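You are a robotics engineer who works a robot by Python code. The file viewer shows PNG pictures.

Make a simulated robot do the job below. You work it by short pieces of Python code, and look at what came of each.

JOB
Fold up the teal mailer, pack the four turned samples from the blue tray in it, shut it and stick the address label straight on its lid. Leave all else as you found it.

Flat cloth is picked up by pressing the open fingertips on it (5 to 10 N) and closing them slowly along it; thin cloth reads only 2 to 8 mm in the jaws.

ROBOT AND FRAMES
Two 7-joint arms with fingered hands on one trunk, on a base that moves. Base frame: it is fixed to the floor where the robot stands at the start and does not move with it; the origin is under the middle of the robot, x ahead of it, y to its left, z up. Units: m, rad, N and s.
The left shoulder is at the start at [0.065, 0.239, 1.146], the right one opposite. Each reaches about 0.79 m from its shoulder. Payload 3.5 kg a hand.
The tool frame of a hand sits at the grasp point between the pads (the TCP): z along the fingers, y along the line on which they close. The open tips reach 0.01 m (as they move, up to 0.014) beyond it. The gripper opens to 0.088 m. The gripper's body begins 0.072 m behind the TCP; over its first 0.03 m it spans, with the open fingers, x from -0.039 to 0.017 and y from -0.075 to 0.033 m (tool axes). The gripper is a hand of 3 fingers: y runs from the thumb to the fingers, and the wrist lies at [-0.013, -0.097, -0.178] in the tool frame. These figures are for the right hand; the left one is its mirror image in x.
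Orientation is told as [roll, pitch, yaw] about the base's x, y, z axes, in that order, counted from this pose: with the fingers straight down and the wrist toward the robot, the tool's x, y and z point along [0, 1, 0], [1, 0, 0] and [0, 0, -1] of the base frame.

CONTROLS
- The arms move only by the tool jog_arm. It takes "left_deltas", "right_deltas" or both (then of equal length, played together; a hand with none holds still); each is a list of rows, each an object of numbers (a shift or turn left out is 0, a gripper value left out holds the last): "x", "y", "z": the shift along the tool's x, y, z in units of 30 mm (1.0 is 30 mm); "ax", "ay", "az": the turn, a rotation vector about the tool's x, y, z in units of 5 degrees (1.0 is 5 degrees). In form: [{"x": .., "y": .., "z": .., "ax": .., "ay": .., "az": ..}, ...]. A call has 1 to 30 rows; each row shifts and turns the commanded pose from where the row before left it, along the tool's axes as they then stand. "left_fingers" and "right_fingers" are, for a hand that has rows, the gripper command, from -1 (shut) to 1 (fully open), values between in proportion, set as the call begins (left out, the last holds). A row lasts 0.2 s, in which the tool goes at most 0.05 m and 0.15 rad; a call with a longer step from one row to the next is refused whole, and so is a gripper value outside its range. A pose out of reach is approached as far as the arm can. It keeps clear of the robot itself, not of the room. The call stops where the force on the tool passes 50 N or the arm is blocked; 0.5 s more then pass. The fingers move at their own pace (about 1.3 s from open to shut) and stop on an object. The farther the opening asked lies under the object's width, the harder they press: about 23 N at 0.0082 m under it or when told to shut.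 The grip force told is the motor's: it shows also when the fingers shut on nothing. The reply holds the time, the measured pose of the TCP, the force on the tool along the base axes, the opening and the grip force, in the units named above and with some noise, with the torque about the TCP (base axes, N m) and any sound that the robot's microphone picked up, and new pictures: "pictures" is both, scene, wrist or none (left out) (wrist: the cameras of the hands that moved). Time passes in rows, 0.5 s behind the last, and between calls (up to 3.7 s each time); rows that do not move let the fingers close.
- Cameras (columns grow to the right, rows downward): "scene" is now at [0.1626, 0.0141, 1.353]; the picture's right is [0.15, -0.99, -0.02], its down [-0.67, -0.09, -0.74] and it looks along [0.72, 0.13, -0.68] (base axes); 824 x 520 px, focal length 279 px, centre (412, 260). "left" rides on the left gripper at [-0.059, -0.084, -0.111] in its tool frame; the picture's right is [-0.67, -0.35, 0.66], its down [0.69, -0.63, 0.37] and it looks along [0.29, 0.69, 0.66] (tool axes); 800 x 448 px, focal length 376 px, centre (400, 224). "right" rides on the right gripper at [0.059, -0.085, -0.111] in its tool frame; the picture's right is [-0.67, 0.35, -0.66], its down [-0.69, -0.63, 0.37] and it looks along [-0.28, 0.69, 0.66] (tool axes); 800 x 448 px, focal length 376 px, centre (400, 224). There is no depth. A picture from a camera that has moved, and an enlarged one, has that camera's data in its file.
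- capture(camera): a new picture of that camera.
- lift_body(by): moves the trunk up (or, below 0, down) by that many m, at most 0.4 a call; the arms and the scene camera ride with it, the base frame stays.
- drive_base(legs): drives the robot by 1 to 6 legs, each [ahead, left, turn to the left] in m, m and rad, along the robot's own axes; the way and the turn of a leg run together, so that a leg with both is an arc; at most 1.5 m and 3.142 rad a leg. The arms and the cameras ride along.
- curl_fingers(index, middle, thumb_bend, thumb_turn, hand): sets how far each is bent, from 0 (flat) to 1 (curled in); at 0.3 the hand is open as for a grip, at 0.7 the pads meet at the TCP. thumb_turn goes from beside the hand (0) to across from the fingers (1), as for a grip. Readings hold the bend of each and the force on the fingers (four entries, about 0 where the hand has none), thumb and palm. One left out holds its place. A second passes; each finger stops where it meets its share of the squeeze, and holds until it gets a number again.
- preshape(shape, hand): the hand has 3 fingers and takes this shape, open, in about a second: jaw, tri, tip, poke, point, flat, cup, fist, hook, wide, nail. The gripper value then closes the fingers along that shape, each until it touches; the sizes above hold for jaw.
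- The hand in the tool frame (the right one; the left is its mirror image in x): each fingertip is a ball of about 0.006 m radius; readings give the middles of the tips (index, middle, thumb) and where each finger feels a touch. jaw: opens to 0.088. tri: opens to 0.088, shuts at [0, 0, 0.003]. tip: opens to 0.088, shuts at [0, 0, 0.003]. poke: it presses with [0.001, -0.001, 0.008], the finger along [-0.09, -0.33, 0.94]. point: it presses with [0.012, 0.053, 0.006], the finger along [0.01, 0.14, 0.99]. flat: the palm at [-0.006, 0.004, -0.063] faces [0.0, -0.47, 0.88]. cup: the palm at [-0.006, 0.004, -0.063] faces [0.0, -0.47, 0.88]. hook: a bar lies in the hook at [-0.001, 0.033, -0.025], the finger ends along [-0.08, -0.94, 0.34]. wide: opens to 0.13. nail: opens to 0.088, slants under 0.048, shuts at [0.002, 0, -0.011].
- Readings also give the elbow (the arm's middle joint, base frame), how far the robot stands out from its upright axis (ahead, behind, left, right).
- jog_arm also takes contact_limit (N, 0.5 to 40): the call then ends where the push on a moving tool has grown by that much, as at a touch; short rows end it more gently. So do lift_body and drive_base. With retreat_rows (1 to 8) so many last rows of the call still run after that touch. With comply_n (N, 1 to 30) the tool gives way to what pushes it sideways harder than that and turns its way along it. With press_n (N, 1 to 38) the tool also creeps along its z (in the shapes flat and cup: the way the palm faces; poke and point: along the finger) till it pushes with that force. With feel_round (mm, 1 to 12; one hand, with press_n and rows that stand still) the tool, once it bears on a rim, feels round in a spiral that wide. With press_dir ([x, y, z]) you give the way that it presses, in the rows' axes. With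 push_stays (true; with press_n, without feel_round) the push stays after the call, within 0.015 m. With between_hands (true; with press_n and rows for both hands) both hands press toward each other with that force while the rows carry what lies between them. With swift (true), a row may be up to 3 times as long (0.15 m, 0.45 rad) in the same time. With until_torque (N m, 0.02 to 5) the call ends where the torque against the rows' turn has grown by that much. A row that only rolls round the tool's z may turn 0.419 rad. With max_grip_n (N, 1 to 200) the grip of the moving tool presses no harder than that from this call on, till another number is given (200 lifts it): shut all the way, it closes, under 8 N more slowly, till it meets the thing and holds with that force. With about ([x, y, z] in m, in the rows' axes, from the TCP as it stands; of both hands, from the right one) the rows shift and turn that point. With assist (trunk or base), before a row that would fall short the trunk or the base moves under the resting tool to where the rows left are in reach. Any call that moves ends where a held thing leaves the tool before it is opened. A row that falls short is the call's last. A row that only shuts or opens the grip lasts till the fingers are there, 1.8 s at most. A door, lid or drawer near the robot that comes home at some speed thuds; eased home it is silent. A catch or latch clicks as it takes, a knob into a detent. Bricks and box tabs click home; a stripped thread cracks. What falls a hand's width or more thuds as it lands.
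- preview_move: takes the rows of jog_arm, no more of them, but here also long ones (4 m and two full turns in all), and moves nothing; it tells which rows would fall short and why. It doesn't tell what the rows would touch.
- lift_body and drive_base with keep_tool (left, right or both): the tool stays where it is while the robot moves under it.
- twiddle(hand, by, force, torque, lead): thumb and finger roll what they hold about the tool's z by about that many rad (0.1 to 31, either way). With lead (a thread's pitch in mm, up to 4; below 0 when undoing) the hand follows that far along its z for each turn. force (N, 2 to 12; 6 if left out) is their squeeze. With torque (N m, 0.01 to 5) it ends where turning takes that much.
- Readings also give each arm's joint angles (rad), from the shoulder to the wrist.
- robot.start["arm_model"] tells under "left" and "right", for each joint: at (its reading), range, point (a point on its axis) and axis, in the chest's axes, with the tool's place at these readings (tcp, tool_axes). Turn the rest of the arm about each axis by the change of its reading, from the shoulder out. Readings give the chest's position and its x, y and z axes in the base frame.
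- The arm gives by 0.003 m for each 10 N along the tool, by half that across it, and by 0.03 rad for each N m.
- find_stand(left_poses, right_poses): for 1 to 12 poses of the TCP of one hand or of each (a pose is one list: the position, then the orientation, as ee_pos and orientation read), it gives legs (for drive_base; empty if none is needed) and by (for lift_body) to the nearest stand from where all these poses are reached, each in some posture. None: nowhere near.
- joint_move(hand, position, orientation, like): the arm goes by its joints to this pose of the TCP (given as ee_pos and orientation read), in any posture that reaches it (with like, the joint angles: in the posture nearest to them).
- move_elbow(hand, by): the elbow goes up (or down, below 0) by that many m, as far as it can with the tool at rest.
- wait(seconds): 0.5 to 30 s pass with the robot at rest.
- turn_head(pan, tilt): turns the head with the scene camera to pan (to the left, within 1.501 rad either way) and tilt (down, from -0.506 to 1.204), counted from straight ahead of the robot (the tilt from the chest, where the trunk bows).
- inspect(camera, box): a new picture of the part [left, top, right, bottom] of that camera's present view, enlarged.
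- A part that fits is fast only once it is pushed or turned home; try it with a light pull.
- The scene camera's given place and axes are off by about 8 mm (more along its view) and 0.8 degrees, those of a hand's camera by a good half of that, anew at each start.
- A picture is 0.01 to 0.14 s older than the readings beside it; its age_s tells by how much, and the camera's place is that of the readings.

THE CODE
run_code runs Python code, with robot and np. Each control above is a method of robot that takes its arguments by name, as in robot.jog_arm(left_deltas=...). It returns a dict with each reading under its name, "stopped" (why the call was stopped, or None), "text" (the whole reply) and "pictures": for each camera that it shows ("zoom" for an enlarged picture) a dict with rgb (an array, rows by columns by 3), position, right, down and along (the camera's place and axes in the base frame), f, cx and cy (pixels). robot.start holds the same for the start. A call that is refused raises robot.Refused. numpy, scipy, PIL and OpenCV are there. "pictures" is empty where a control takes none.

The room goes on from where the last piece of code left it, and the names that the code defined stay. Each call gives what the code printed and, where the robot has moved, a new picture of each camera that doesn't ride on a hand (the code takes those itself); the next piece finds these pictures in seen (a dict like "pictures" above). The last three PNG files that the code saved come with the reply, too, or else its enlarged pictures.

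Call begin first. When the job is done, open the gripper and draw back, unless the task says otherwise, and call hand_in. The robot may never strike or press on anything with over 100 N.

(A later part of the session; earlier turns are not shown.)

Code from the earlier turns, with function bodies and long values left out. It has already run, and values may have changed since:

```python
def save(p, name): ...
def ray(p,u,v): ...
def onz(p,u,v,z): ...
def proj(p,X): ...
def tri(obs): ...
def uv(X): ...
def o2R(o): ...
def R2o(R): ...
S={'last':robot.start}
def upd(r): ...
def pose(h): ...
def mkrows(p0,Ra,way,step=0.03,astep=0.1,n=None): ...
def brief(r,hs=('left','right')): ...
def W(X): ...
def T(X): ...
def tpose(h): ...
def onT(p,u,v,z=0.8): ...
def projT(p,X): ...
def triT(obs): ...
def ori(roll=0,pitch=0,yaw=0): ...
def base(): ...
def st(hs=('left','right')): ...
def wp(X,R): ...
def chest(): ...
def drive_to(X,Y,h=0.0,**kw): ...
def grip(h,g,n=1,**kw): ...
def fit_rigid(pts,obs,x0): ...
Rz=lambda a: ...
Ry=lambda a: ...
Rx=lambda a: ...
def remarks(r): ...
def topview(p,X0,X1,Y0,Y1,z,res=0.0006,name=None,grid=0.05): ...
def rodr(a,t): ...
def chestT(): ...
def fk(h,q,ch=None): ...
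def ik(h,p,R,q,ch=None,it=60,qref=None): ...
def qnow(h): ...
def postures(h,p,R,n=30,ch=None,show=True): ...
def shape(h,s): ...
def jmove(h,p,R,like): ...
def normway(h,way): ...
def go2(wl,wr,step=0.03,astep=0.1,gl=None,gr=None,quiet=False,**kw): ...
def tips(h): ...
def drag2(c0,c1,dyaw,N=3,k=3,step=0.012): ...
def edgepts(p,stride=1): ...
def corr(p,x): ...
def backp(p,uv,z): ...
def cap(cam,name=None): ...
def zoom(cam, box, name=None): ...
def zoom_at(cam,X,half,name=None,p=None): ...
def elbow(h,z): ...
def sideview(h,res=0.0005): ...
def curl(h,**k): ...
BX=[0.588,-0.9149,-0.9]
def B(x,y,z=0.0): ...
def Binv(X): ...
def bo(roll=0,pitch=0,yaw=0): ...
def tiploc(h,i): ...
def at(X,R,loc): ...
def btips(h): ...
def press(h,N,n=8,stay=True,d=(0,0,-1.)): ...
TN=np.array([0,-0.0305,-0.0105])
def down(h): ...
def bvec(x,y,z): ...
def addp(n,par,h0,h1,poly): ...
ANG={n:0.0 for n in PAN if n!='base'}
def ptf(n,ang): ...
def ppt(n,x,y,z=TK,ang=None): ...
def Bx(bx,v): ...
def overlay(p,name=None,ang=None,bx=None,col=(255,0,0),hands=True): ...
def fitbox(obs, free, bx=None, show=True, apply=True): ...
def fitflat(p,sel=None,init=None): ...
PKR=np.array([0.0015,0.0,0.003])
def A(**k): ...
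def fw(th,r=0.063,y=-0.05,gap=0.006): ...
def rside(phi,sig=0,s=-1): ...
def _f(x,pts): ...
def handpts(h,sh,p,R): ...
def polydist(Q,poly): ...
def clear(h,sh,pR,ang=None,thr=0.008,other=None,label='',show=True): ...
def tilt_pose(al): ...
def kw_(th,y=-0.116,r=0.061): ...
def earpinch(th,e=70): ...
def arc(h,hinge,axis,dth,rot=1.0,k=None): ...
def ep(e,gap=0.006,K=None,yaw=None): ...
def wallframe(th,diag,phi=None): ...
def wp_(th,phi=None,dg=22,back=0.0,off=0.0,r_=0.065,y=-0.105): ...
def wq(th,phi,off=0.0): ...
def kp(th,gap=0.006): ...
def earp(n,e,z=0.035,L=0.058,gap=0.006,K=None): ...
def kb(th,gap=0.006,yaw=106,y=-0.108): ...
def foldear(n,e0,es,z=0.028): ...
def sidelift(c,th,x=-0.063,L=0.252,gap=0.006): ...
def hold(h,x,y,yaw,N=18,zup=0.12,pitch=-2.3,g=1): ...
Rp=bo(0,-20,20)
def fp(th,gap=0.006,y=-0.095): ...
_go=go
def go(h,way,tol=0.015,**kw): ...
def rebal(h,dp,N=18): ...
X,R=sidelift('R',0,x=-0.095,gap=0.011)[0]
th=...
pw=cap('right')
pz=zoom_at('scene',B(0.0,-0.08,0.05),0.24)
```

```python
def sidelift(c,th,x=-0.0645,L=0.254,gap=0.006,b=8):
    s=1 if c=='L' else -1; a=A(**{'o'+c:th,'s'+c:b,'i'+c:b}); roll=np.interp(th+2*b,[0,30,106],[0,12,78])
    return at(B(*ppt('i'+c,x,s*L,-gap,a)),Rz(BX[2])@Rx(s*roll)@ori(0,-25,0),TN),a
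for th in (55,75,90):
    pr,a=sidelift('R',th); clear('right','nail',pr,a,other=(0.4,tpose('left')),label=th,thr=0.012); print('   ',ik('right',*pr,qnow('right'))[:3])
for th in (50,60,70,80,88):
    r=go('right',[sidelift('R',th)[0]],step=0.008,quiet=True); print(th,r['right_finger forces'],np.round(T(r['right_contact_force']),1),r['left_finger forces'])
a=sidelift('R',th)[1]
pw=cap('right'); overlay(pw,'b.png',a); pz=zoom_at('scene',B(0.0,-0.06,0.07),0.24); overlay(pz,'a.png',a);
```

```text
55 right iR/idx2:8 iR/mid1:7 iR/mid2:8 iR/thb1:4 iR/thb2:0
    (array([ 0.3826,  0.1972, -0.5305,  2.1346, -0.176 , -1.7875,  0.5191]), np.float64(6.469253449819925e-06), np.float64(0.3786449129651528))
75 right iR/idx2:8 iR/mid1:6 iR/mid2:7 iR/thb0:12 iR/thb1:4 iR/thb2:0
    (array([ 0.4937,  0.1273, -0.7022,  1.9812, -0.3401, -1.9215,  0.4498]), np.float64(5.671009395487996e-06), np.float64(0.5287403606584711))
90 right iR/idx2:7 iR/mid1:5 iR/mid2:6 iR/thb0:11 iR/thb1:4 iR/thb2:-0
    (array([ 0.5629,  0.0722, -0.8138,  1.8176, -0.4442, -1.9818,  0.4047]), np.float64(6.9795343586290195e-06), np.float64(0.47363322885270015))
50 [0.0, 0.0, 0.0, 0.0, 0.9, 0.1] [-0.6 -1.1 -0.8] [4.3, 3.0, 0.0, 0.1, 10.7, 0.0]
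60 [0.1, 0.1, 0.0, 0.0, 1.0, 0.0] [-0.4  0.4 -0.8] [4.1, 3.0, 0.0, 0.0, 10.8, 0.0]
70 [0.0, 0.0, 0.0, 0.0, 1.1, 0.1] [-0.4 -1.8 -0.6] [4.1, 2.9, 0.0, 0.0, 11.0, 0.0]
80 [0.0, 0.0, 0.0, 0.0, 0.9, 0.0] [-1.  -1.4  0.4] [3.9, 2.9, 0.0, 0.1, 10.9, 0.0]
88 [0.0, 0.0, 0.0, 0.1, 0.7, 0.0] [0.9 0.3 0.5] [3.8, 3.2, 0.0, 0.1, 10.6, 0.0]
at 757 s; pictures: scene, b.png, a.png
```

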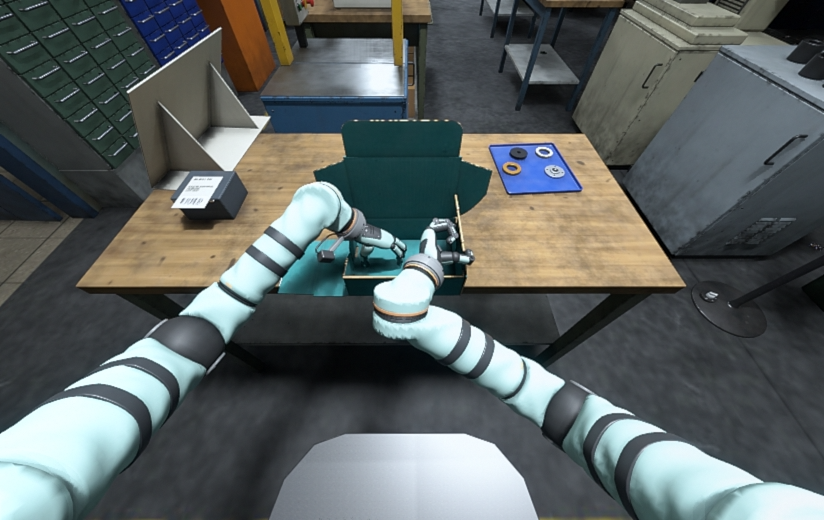

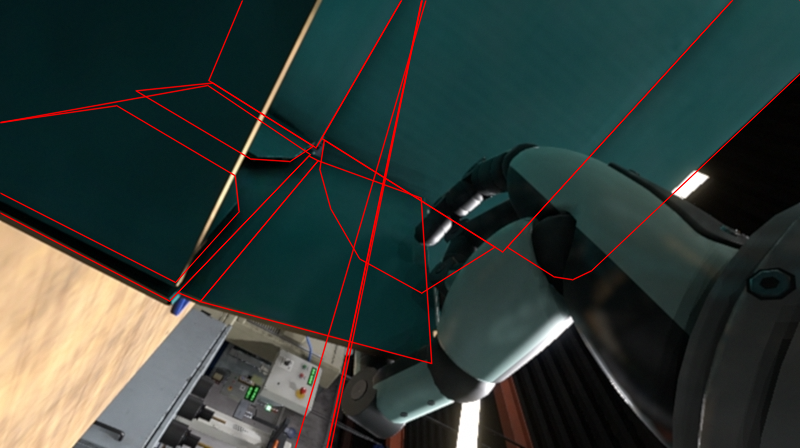

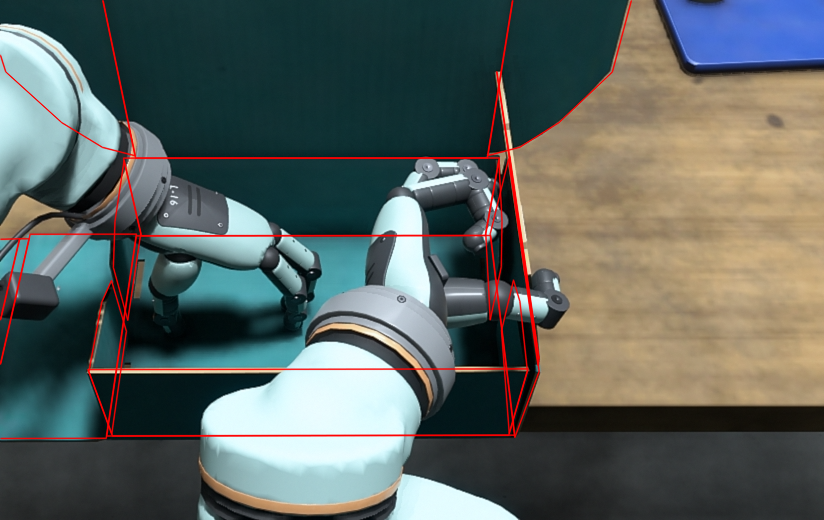

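```python
for th,b_ in ((78,7),(70,5),(62,3),(55,1),(48,0),(42,0),(36,0)):
    r=go('right',[sidelift('R',th,b=b_)[0]],step=0.01,quiet=True); print(th,r['right_finger forces'])
    if r['right_finger forces'][4]<0.12: break
p,R=tpose('right')
go('right',[p+bvec(-0.03,0,0),p+bvec(-0.10,0,0)],step=0.012,quiet=True)
go('right',[(B(-0.14,-0.33,0.14),bo(0,-30,45))],quiet=True)
pw=cap('right'); a=A(oR=th); overlay(pw,'b.png',a); pz=zoom_at('scene',B(0.0,-0.06,0.07),0.24); overlay(pz,'a.png',a);
```

```text
78 [0.1, 0.0, 0.1, 0.0, 0.4, 0.0]
70 [0.1, 0.0, 0.1, 0.0, 0.3, 0.0]
62 [0.0, 0.0, 0.0, 0.0, 0.1, 0.0]
   >> right hand out of reach, approached as far as the arm can: row 2 (row 2: joint 4 at its end (1 is at the shoulder); short by 0.012 m and 0.087 rad)
   !! right off target by 134 mm, 58.7 deg
Traceback (most recent call last):
  File "code100", line 7, in <module>
    go('right',[(B(-0.14,-0.33,0.14),bo(0,-30,45))],quiet=True)
    ~~^^^^^^^^^^^^^^^^^^^^^^^^^^^^^^^^^^^^^^^^^^^^^^^^^^^^^^^^^
  File "code97", line 5, in go
    if S['err'][0]>tol and not ('contact_limit' in kw or 'press_n' in kw): raise RuntimeError('move fell short: '+str(r['stopped']))
                                                                           ^^^^^^^^^^^^^^^^^^^^^^^^^^^^^^^^^^^^^^^^^^^^^^^^^^^^^^^^^
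RuntimeError: move fell short: None
at 763 s; pictures: scene
```

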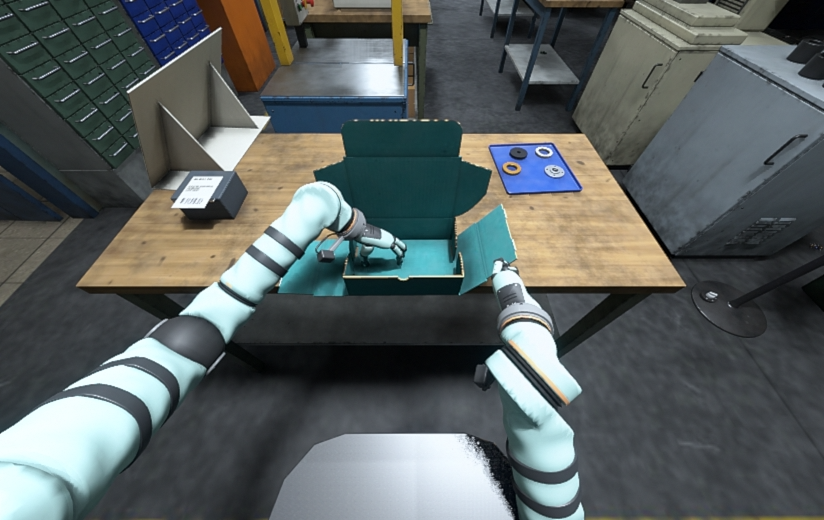

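```python
def pv(h,way,step=0.045,astep=0.14):
    p,R,w=normway(h,way); rows=mkrows(p,R,w,step,astep)
    if len(rows)>30: rows=mkrows(p,R,w,0.1,0.3)
    t=robot.preview_move(**{h+'_deltas':rows[:30]})['text']; ok=t.startswith('every row is in reach')
    if not ok: print('PREVIEW',h,t[:400])
    return ok
def gop(h,way,**kw):
    if not pv(h,way): raise RuntimeError('not reachable')
    return go(h,way,**kw)
st(['right']); print(Binv(tpose('right')[0]))
p,R=tpose('right')
gop('right',[(B(-0.135,-0.2,0.05),Rz(BX[2])@Rx(-25)@ori(0,-20,0)),(B(-0.125,-0.30,0.04),bo(0,-15,30)),(B(-0.11,-0.36,0.10),bo(0,-25,70))],quiet=True)
shape('right','jaw')
pw=cap('right'); a=A(oR=53); overlay(pw,'b.png',a); pz=zoom_at('scene',B(0.0,-0.06,0.07),0.24); overlay(pz,'a.png',a);
```

```text
t=763.5 stopped=None
 right: p=[ 0.26   -1.109   0.9219] o=[-43.1 -17.4  20.2] F=[-0.1  0.7 -0.6] open=0.0489 g=0.1 ff=[0.0, 0.1, 0.1, 0.1, 0.0, 0.0]
[-0.1332 -0.1974  0.1209]
at 768 s; pictures: scene, b.png, a.png
```

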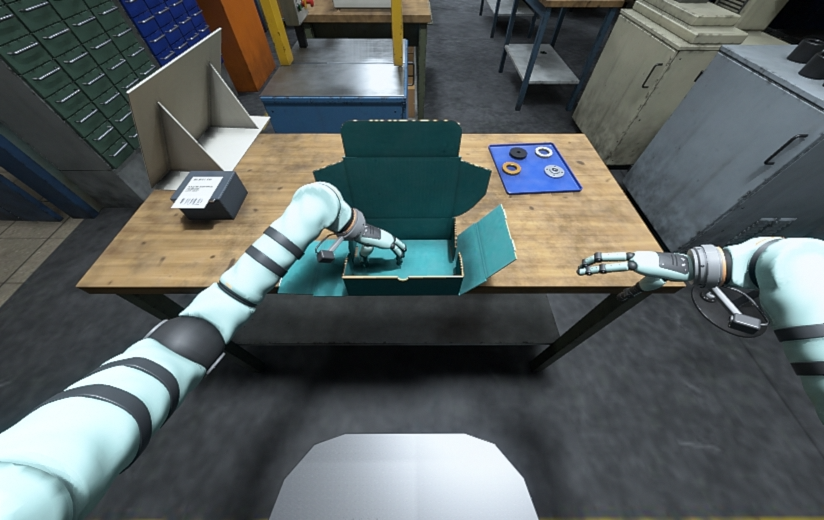

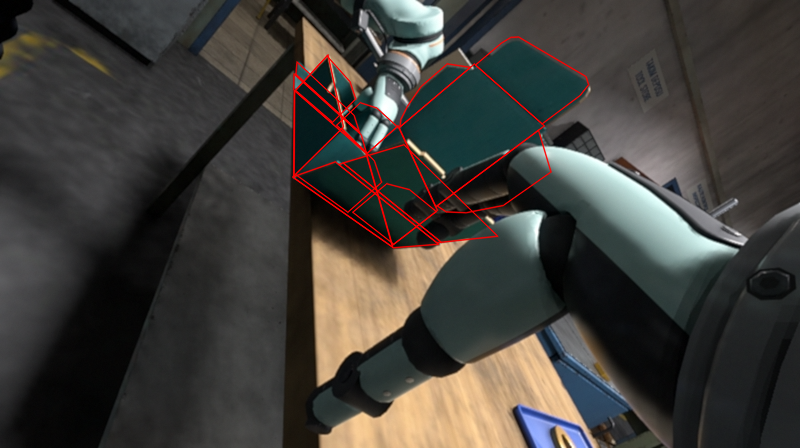

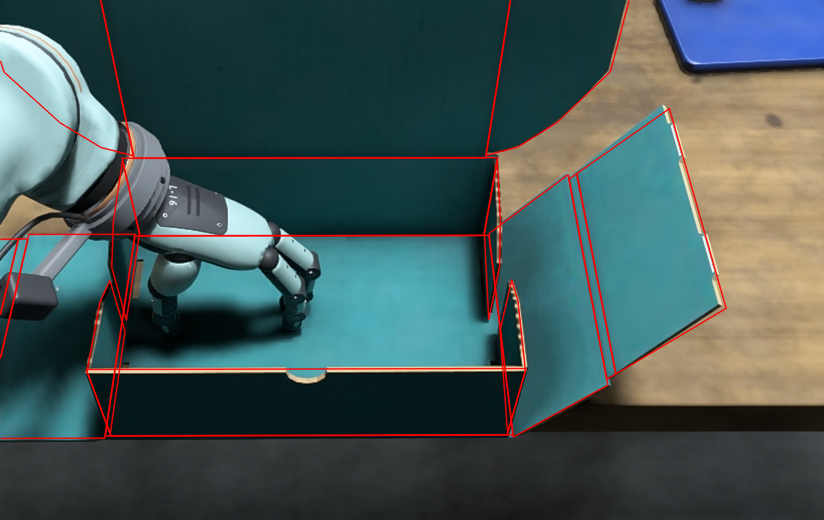

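```python
ANG.update(oR=53,K=89.5,lid=-1.4,F=89.5)
def tipy(g): return 0.006+0.044*(g+1)/2
def rollpose(c,th,b,r,pitch=None,g=None,zt=None,x=-0.003,squeeze=0.0,b1=None):
    s=1 if c=='L' else -1; a=A(**{'o'+c:th,'s'+c:(b if b1 is None else b1),'i'+c:(b if b1 is None else 2*b-b1)})
    Pf=ppt('i'+c,x,s*(0.2+r),-0.006+squeeze,a)
    if zt is not None:
        Pt=ppt('o'+c,x,s*(0.121+zt),-0.006+squeeze,a); d=Pf-Pt; D=np.linalg.norm(d)
        g=float(np.clip((D/2-0.006)/0.044*2-1,-1,1)); pitch=-np.degrees(np.arctan2(d[2],-s*d[1]))
    R=bo(0,pitch,-s*90)
    return at(B(*Pf),R,[0,tipy(g),0.0025]),g,pitch,a
def report(c,lab,pr,g,pitch,a,other=None):
    h='left' if c=='L' else 'right'
    o=clear(h,float(g),pr,a,thr=0.012,other=other,show=False)
    print(lab,'g %.2f pitch %.0f'%(g,pitch),' '.join(f'{t}/{n}:{d*1000:.0f}' for t,n,d in o if d<0.005 or n in('wrist','cam','flange','palm') or t.startswith('O')))
oth=(0.4,tpose('left'))
for th,b_,r_,pi_,g in ((53,0,.062,-52,1),(70,5,.06,-52,1),(90,8,.058,-52,1),(90,18,.058,-52,1),(90,28,.058,-48,1),(90,36,.058,-42,1)):
    report('R',(th,b_),*rollpose('R',th,b_,r_,pi_,g),other=oth)
for b_,r_,zt in ((36,.058,.045),(45,.058,.045),(45,.058,.052),(52,.058,.048),(60,.056,.045),(67,.054,.042),(75,.052,.038),(82,.05,.034),(90,.048,.028)):
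    report('R',(b_,r_,zt),*rollpose('R',90,b_,r_,zt=zt),other=oth)
```

```text
(53, 0) g 1.00 pitch -52 iR/idx2:1 iR/mid1:-0 iR/mid2:-0
(70, 5) g 1.00 pitch -52 iR/idx2:1 iR/mid2:-0
(90, 8) g 1.00 pitch -52 iR/idx2:1 iR/mid2:-0
(90, 18) g 1.00 pitch -52 iR/idx2:1 iR/mid2:-0
(90, 28) g 1.00 pitch -48 iR/idx2:0 iR/mid2:-0
(90, 36) g 1.00 pitch -42 iR/idx2:0 iR/mid2:-0
(36, 0.058, 0.045) g 0.69 pitch -42 eFR/thb2:2 oR/thb2:1 iR/idx2:-0 iR/mid2:-0
(45, 0.058, 0.045) g 0.55 pitch -29 eFR/thb2:2 oR/thb1:4 oR/thb2:1 iR/idx2:-0 iR/mid2:-0
(45, 0.058, 0.052) g 0.48 pitch -25 eFR/thb2:1 oR/thb1:3 oR/thb2:0 sR/thb1:5 iR/idx2:-0 iR/mid2:-0
(52, 0.058, 0.048) g 0.40 pitch -17 eFR/thb1:5 eFR/thb2:1 oR/thb1:2 oR/thb2:0 sR/thb1:3 iR/idx2:-0 iR/mid2:-0
(60, 0.056, 0.045) g 0.22 pitch -8 eFR/thb1:2 eFR/thb2:1 oR/thb1:1 oR/thb2:0 sR/thb1:1 iR/idx2:-0 iR/mid2:-0
(67, 0.054, 0.042) g 0.03 pitch -1 eFR/thb1:1 eFR/thb2:1 oR/thb0:2 oR/thb1:-0 oR/thb2:0 sR/thb0:2 sR/thb1:0 iR/idx2:-0 iR/mid2:-0 iR/thb0:4
(75, 0.052, 0.038) g -0.22 pitch 6 eFR/thb1:1 eFR/thb2:1 oR/thb0:-2 oR/thb1:-1 oR/thb2:-0 sR/thb0:-2 sR/thb1:-1 iR/idx2:-0 iR/mid2:-0 iR/thb0:2 iR/thb1:5
(82, 0.05, 0.034) g -0.47 pitch 11 eFR/thb1:1 eFR/thb2:1 oR/thb0:-4 oR/thb1:-1 oR/thb2:-0 sR/thb0:-4 sR/thb1:-1 iR/idx2:-0 iR/mid2:-0 iR/thb0:1
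(90, 0.048, 0.028) g -0.78 pitch 9 eFR/thb1:4 eFR/thb2:1 eKR/mid2:-1 oR/thb0:0 oR/thb1:3 oR/thb2:0 sR/thb0:0 iR/idx2:-0 iR/mid2:-0
at 768 s; pictures: none, as the robot has not moved
```

```python
def step_roll(c,*args,**kw):
    h='left' if c=='L' else 'right'; o='right' if c=='L' else 'left'
    pr,g,pitch,a=rollpose(c,*args,**kw)
    r=go(h,[pr],grip=float(g),step=0.006,astep=0.05,quiet=True)
    print(args,'g%.2f'%g,r[h+'_finger forces'],np.round(T(r[h+'_contact_force']),1),'hold',np.round(T(r[o+'_contact_force']),1),r['stopped'])
    return r,a
(X,R),g,_,a=rollpose('R',53,0,.062,-52,1)
gop('right',[(X+bvec(-0.03,-0.06,0.0),R),(X+bvec(0,-0.015,-0.005),R)],grip=1,quiet=True); print(qnow('right'))
for th,b_,r_,pi_,g in ((55,0,.062,-52,1),(70,5,.06,-52,1),(80,7,.06,-52,1),(89,8,.058,-52,1),(90,18,.058,-52,1),(90,28,.058,-48,0.9)):
    r,a=step_roll('R',th,b_,r_,pi_,g)
r,a=step_roll('R',90,36,.058,zt=.047)
r,a=step_roll('R',90,45,.058,zt=.05)
pw=cap('right'); overlay(pw,'b.png',a); pz=zoom_at('scene',B(0.0,-0.09,0.05),0.15); overlay(pz,'a.png',a); save(pz,'c.png')
```

```text
[ 0.768  0.429  0.421  0.778  2.637 -2.517 -0.644]
(55, 0, 0.062, -52, 1) g1.00 [0.0, 0.1, 0.1, 0.0, 0.0, 0.0] [ 0.4 -1.  -0.1] hold [ 0.1 -0.6 17.7] None
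(70, 5, 0.06, -52, 1) g1.00 [0.1, 0.3, 0.1, 0.1, 0.1, 0.0] [-0.2 -1.1 -0.5] hold [ 0.5 -0.8 17.1] None
(80, 7, 0.06, -52, 1) g1.00 [0.0, 0.5, 0.0, 0.1, 0.1, 0.0] [ 0.1 -0.9 -0.6] hold [ 0.1 -0.1 16.7] None
(89, 8, 0.058, -52, 1) g1.00 [0.0, 0.7, 0.0, 0.0, 0.1, 0.1] [-0.9 -0.1 -0.1] hold [ 0.1 -0.4 17.5] None
(90, 18, 0.058, -52, 1) g1.00 [0.0, 2.0, 0.0, 0.0, 0.0, 0.0] [ 0.3 -2.6  1.6] hold [ 0.9  0.9 17.6] None
(90, 28, 0.058, -48, 0.9) g0.90 [0.0, 2.0, 0.0, 0.1, 0.1, 0.1] [ 0.1 -0.9  1.6] hold [ 2.  -0.3 17.3] None
(90, 36, 0.058) g0.66 [1.8, 0.0, 0.0, 0.0, 2.7, 0.1] [ 0.8 -4.1  2.8] hold [-0.2  0.4 17.3] None
(90, 45, 0.058) g0.50 [1.2, 0.5, 0.0, 0.0, 1.7, 0.1] [-0.4 -2.5  1.5] hold [ 0.   0.1 16.7] None
at 782 s; pictures: scene, b.png, a.png, c.png
```

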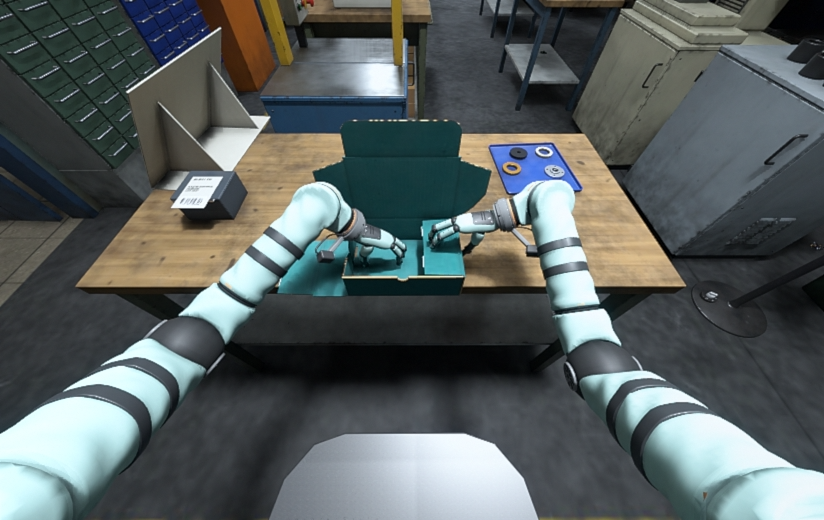

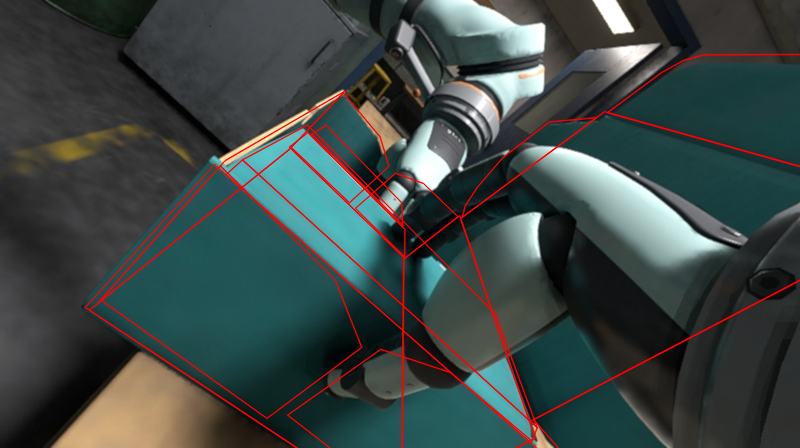

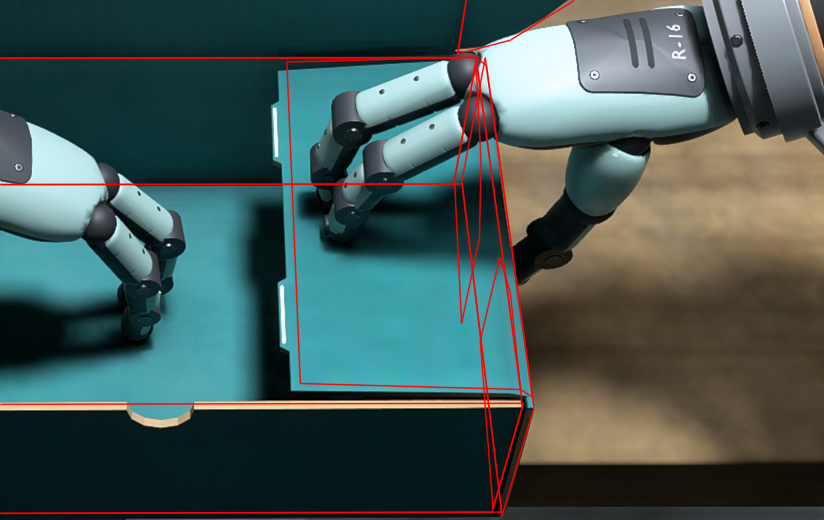

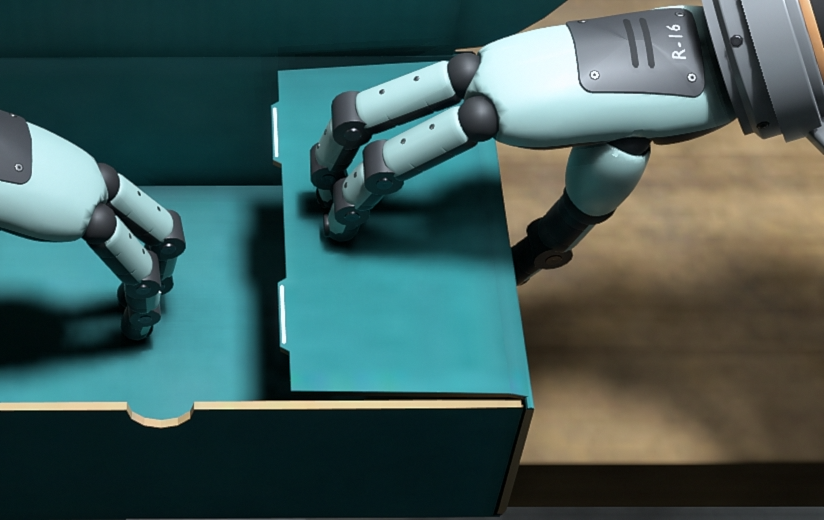

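```python
for b_,r_,zt in ((52,.057,.048),(59,.056,.045),(66,.054,.041),(72,.052,.036)):
    r,a=step_roll('R',90,b_,r_,zt=zt,b1=88)
    if max(r['right_finger forces'])>12: break
pw=cap('right'); overlay(pw,'b.png',a); pz=zoom_at('scene',B(0.0,-0.08,0.04),0.15); overlay(pz,'a.png',a); save(pz,'c.png')
```

```text
(90, 52, 0.057) g0.39 [0.0, 1.6, 0.0, 0.0, 0.1, 0.1] [-0.6  0.3  1.3] hold [-0.4 -0.5 18.2] None
(90, 59, 0.056) g0.25 [1.2, 0.4, 0.0, 0.0, 3.3, 0.1] [ 0.3 -3.5  2.8] hold [ 0.2  0.8 17.2] None
(90, 66, 0.054) g0.07 [2.2, 0.1, 0.0, 0.0, 0.0, 0.0] [0.8 0.6 2.4] hold [ 0.   0.  18.5] None
(90, 72, 0.052) g-0.13 [2.3, 0.4, 0.0, 0.0, 1.6, 0.1] [0.9 2.  1.3] hold [-0.1  0.1 16.5] None
at 787 s; pictures: scene, b.png, a.png, c.png
```

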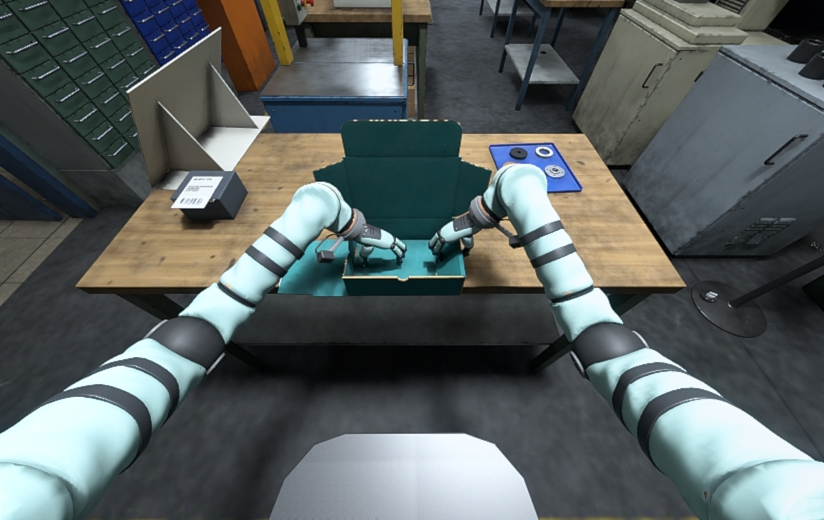

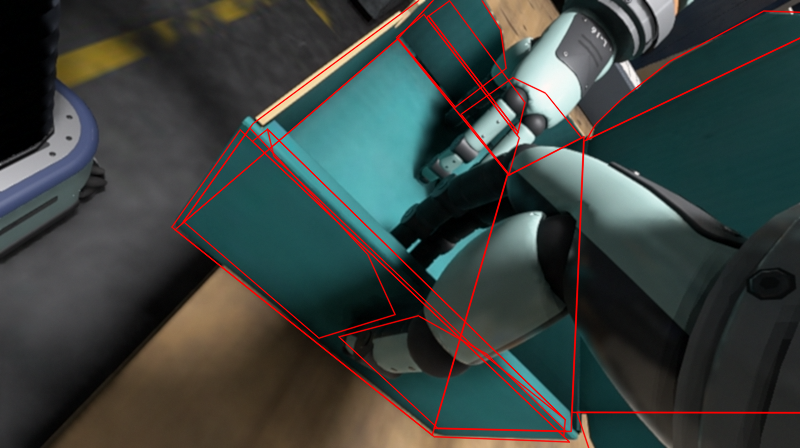

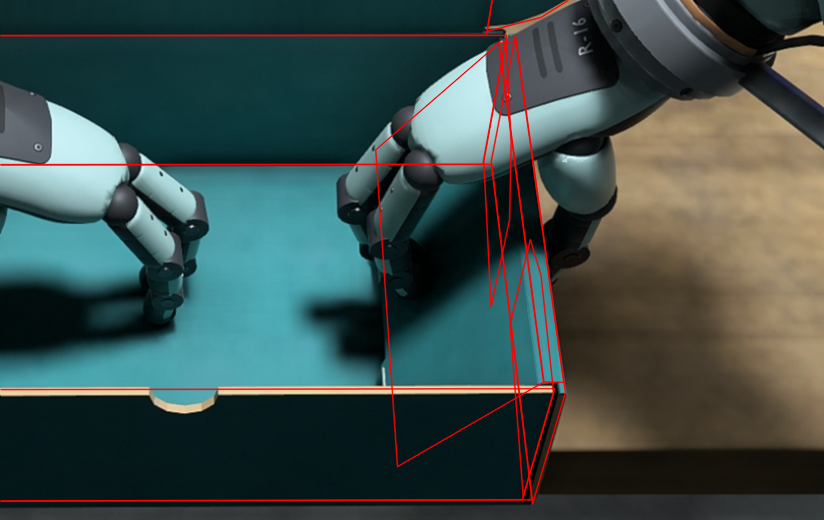

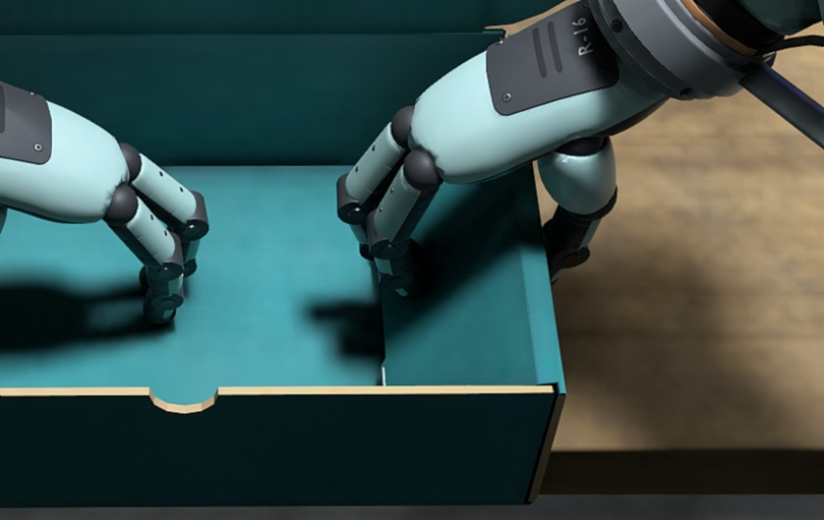

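```python
for b_,r_,zt in ((77,.051,.032),(82,.049,.029),(86,.048,.028),(90,.047,.028)):
    r,a=step_roll('R',90,b_,r_,zt=zt,b1=88)
    if max(r['right_finger forces'])>15: break
pw=cap('right'); save(pw,'b.png'); pz=zoom_at('scene',B(0.0,-0.09,0.03),0.13); overlay(pz,'a.png',a); save(pz,'c.png'); print(btips('right'))
```

```text
(90, 77, 0.051) g-0.30 [2.1, 0.0, 0.1, 0.0, 3.6, 0.1] [-1.3 -2.   2. ] hold [ 0.4 -0.2 17.5] None
(90, 82, 0.049) g-0.49 [9.2, 2.8, 0.1, 0.1, 12.3, 0.1] [-0.7 -0.7  5.2] hold [ 1.  -0.5 16.8] None
(90, 86, 0.048) g-0.64 [15.4, 7.4, 0.1, 0.0, 18.3, 0.0] [-0.8  3.5  9.5] hold [ 0.8 -1.4 16.4] None
[[-0.007  -0.0942  0.0296]
 [ 0.0054 -0.0911  0.0305]
 [-0.0048 -0.123   0.0329]]
at 789 s; pictures: scene, b.png, a.png, c.png
```

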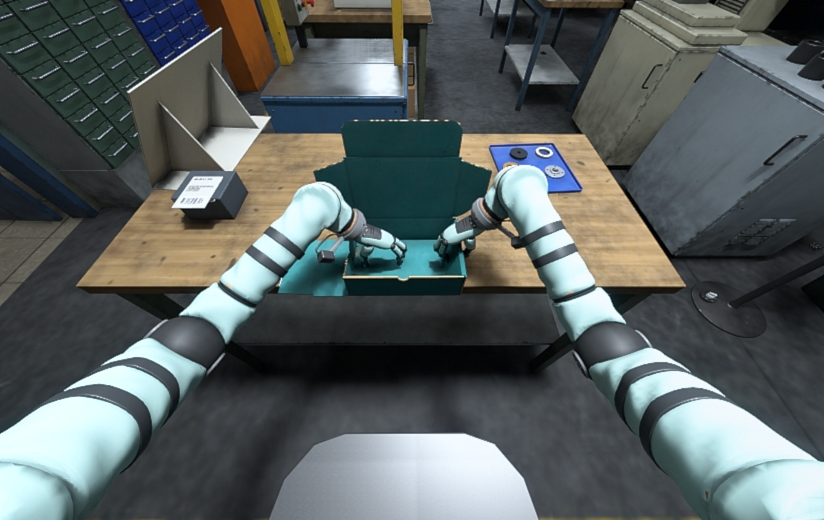

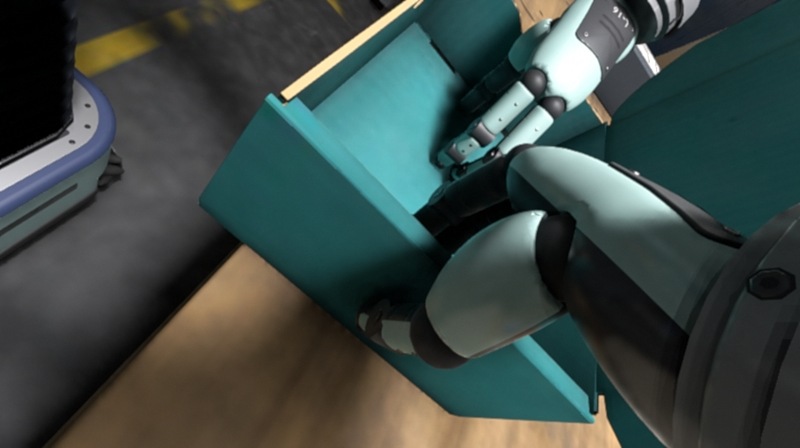

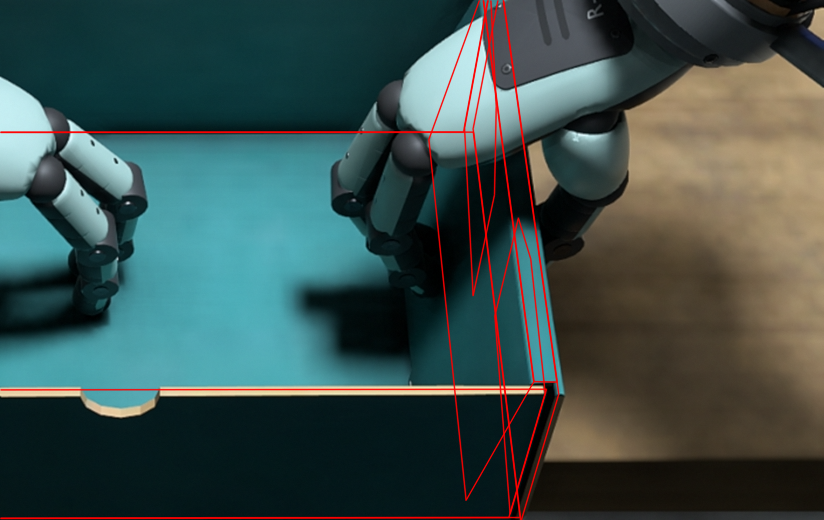

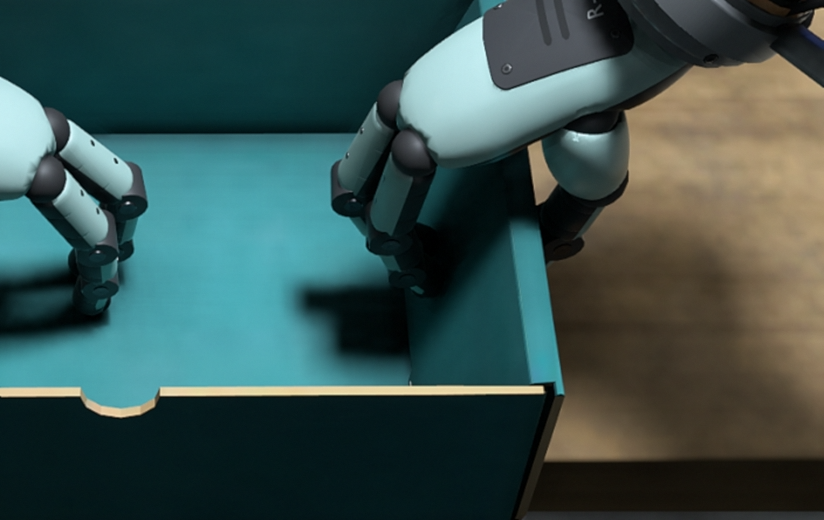

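```python
for i in range(4):
    p,R=tpose('right')
    r=go('right',[p+bvec(0,0,0.002)],n=2,quiet=True,grip=-0.85); print(r['right_finger forces'],np.round(T(r['right_contact_force']),1),r['right_opening'],btips('right')[[0,2]].ravel(),np.round(T(r['left_contact_force']),1))
    if T(r['right_contact_force'])[2]<-3: break
pw=cap('right'); save(pw,'b.png'); pz=zoom_at('scene',B(0.0,-0.09,0.03),0.13); save(pz,'c.png')
```

```text
[17.0, 6.0, 0.1, 0.1, 17.9, 0.0] [0.6 4.9 4.4] 0.0218 [-0.0091 -0.0926  0.03   -0.003  -0.1223  0.0338] [-0.2 -0.8 17.8]
[16.2, 5.4, 0.0, 0.0, 16.9, 0.0] [0.5 5.3 0.4] 0.0214 [-0.0072 -0.0967  0.0302 -0.0012 -0.1256  0.034 ] [-0.5 -1.  18.5]
[13.9, 5.1, 0.1, 0.0, 15.9, 0.0] [0.4 3.3 0.8] 0.0205 [-0.0088 -0.0972  0.0308 -0.0032 -0.1254  0.0344] [-0.3 -0.3 18. ]
[12.6, 4.4, 0.0, 0.1, 15.1, 0.0] [0.3 4.  0.3] 0.0202 [-0.0091 -0.098   0.0315 -0.0051 -0.1235  0.0365] [-1.3  0.2 17.4]
at 792 s; pictures: scene, b.png, c.png
```

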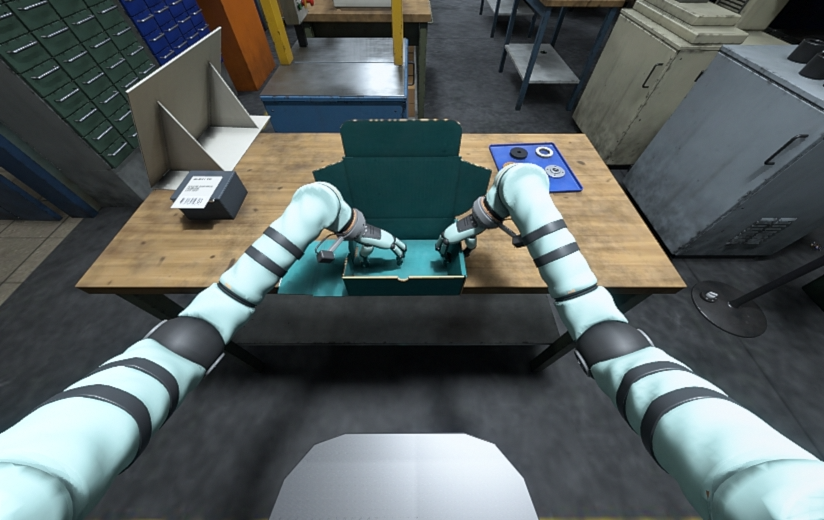

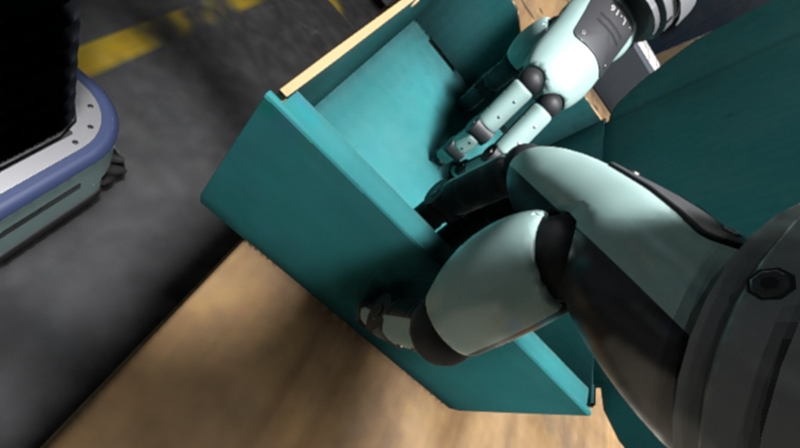

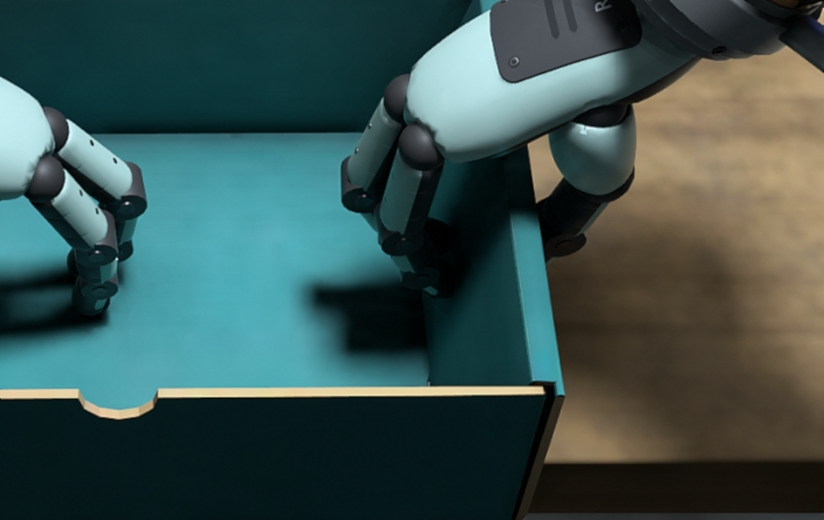

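```python
for i in range(5):
    p,R=tpose('right'); Fz=T(S['last']['right_contact_force'])[2]
    r=go('right',[p+bvec(0,-0.0005,0.002 if Fz>-2 else 0)],n=4,quiet=True,grip=-1); print(r['right_finger forces'],np.round(T(r['right_contact_force']),1),r['right_opening'],btips('right')[[0,2]].ravel(),np.round(T(r['left_contact_force']),1))
    if r['right_opening']<0.011: break
pw=cap('right'); save(pw,'b.png'); pz=zoom_at('scene',B(0.0,-0.09,0.03),0.13); save(pz,'c.png')
```

```text
>> heard: click, click
[11.2, 3.8, 0.0, 0.0, 17.0, 0.0] [-1.7 -2.1 -0.4] 0.0094 [-0.0068 -0.1072  0.0351 -0.003  -0.1219  0.0371] [ 1.9  1.8 20. ]
at 794 s; pictures: scene, b.png, c.png
```

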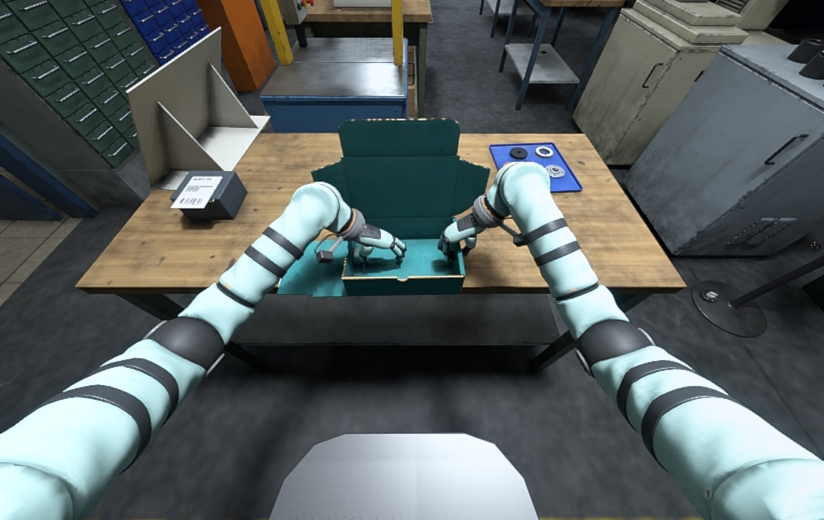

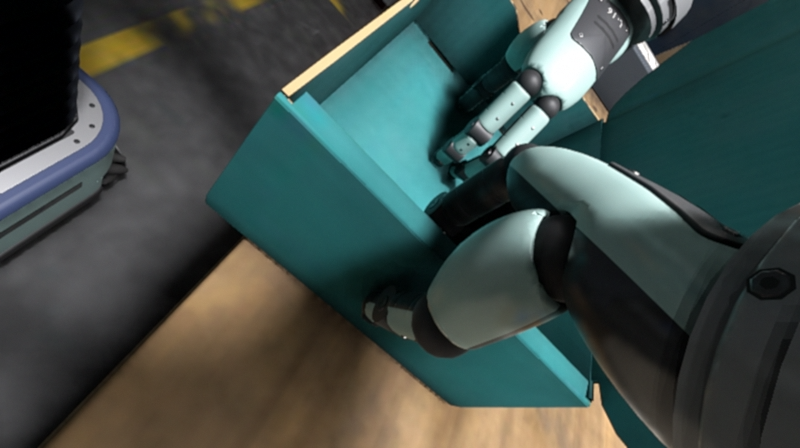

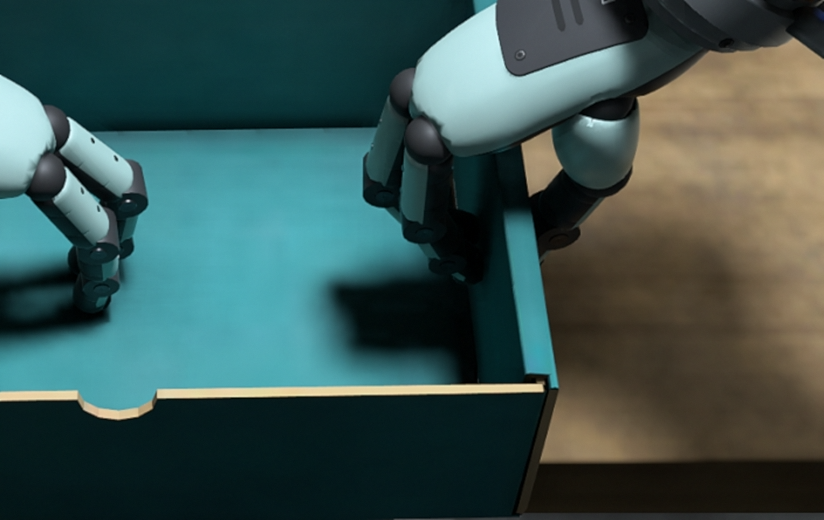

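```python
p,R=tpose('right')
go('right',[p+bvec(0,0,-0.004)],n=3,contact_limit=6)
grip('right',-0.7,n=3); remarks(S['last']); grip('right',-0.2,n=2); remarks(S['last'])
p,R=tpose('right')
go('right',[p+[0,0,0.075],(B(-0.03,-0.25,0.15),bo(0,-10,80))],step=0.02,quiet=True)
pl,Rl=tpose('left'); go('left',[pl+[0,0,0.03],pl+bvec(-0.01,0,0.11),(B(-0.04,0.25,0.15),bo(0,-10,-80))],step=0.02,quiet=True)
ANG.update(oR=90,sR=90,iR=90,eKR=90,eFR=90)
pw=cap('left'); save(pw,'b.png'); pz=zoom_at('scene',B(0.0,0.03,0.05),0.26); overlay(pz,'a.png'); save(pz,'c.png')
```

```text
t=795.1 stopped=None
 right: p=[ 0.3903 -1.0273  0.8362] o=[ 0.2  3.6 89.9] F=[-2.2 -3.1 -0.3] open=0.0105 g=22.9 ff=[12.0, 4.5, 0.0, 0.0, 18.9, 0.0]
t=796.2 stopped=None
 right: p=[ 0.3912 -1.0259  0.8372] o=[ 0.2  3.7 89.9] F=[-0.1 -0.9 -0.5] open=0.0141 g=0.0 ff=[0.0, 0.8, 0.1, 0.1, 1.4, 0.0]
t=797.1 stopped=None
 right: p=[ 0.3911 -1.0258  0.8373] o=[ 0.2  3.7 89.9] F=[-0.5  0.1  0.2] open=0.0335 g=0.1 ff=[0.0, 0.0, 0.0, 0.0, 0.0, 0.0]
   !! left off target by 8 mm, 0.5 deg
at 804 s; pictures: scene, b.png, a.png, c.png
```

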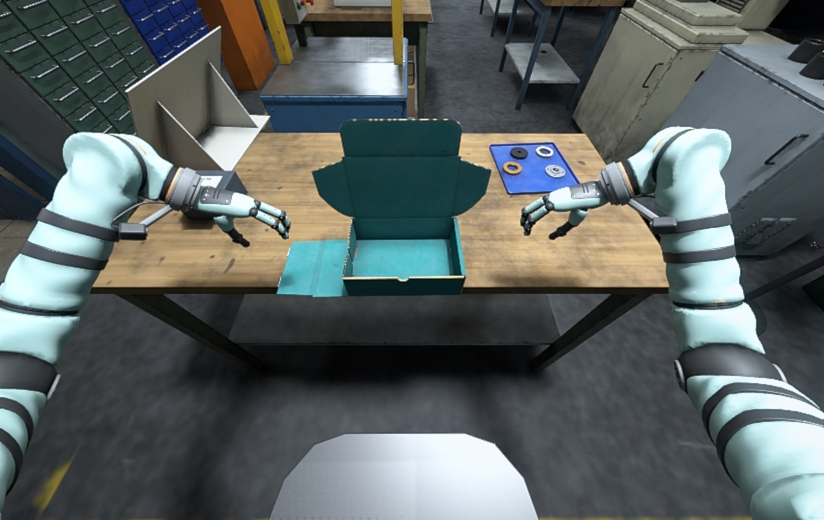

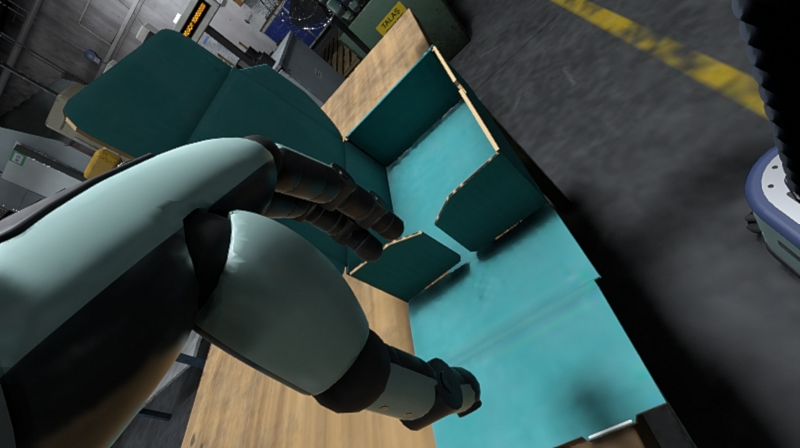

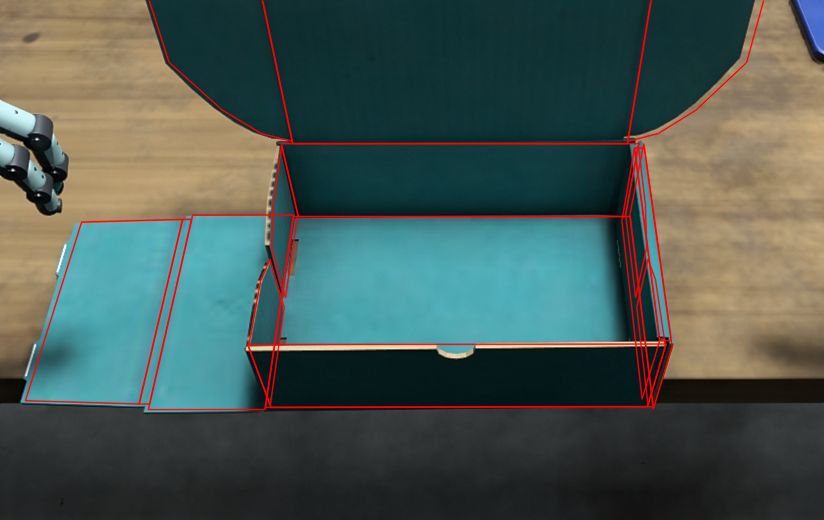

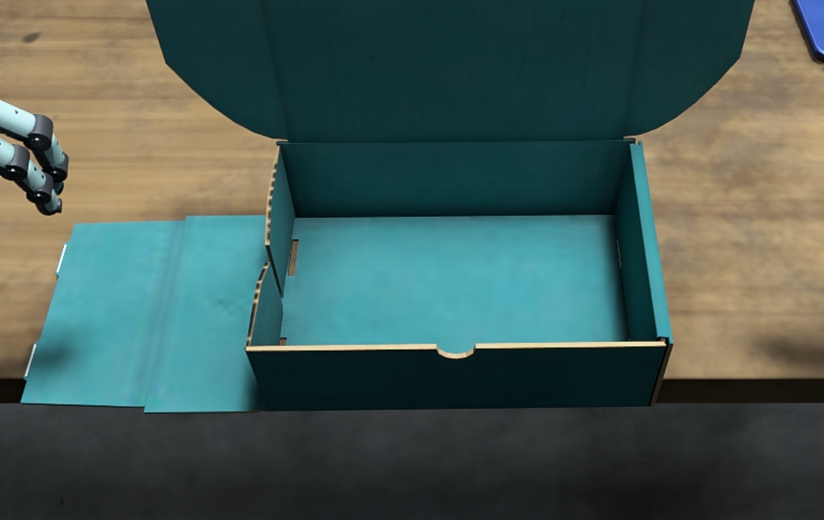

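```python
b,a=fitbox([(pz,'iL',-.0725,.2715,22,402),(pz,'iL',.0725,.2715,75,224),(pz,'oL',-.079,.1935,145,412),(pz,'oL',.079,.1935,186,216),(pz,'F',-.1512,.1175,246,349),(pz,'F',-.1512,-.1175,665,344),(pz,'base',.041,.1144,293,257),(pz,'oR',-.079,-.121,654,404),(pz,'K',.151,.1175,278,142),(pz,'dR',.218,-.174,741,58),(pz,'dL',.218,.174,165,64)],['pose','F','K'])
hold('right',0.0,-0.05,82,g=0.4,pitch=-0.6)
```

```text
box [ 0.3953 -0.91    0.6006] {'F': np.float64(87.2), 'K': np.float64(89.4)} res [ 1  2  2  0  2 -1  2  0 -1  0 -1  0  0  0 -3  0 -1  2  0  0 -1 -1]
hold right base/idx1:9 base/idx2:1 base/mid1:12 base/mid2:1 base/thb2:1 table/idx1:12 table/idx2:4 table/mid2:3 table/thb2:4
t=810.6 stopped=None
 right: p=[ 0.3956 -0.9608  0.8136] o=[-0.  -0.7 82.6] F=[ 1.3 -1.7 14.6] open=0.0607 g=0.2 ff=[0.1, 7.6, 0.1, 0.1, 7.8, 0.1]
  tips [-0.0001 -0.0134  0.0089 -0.0056 -0.0883  0.01  ]
at 811 s; pictures: scene
```

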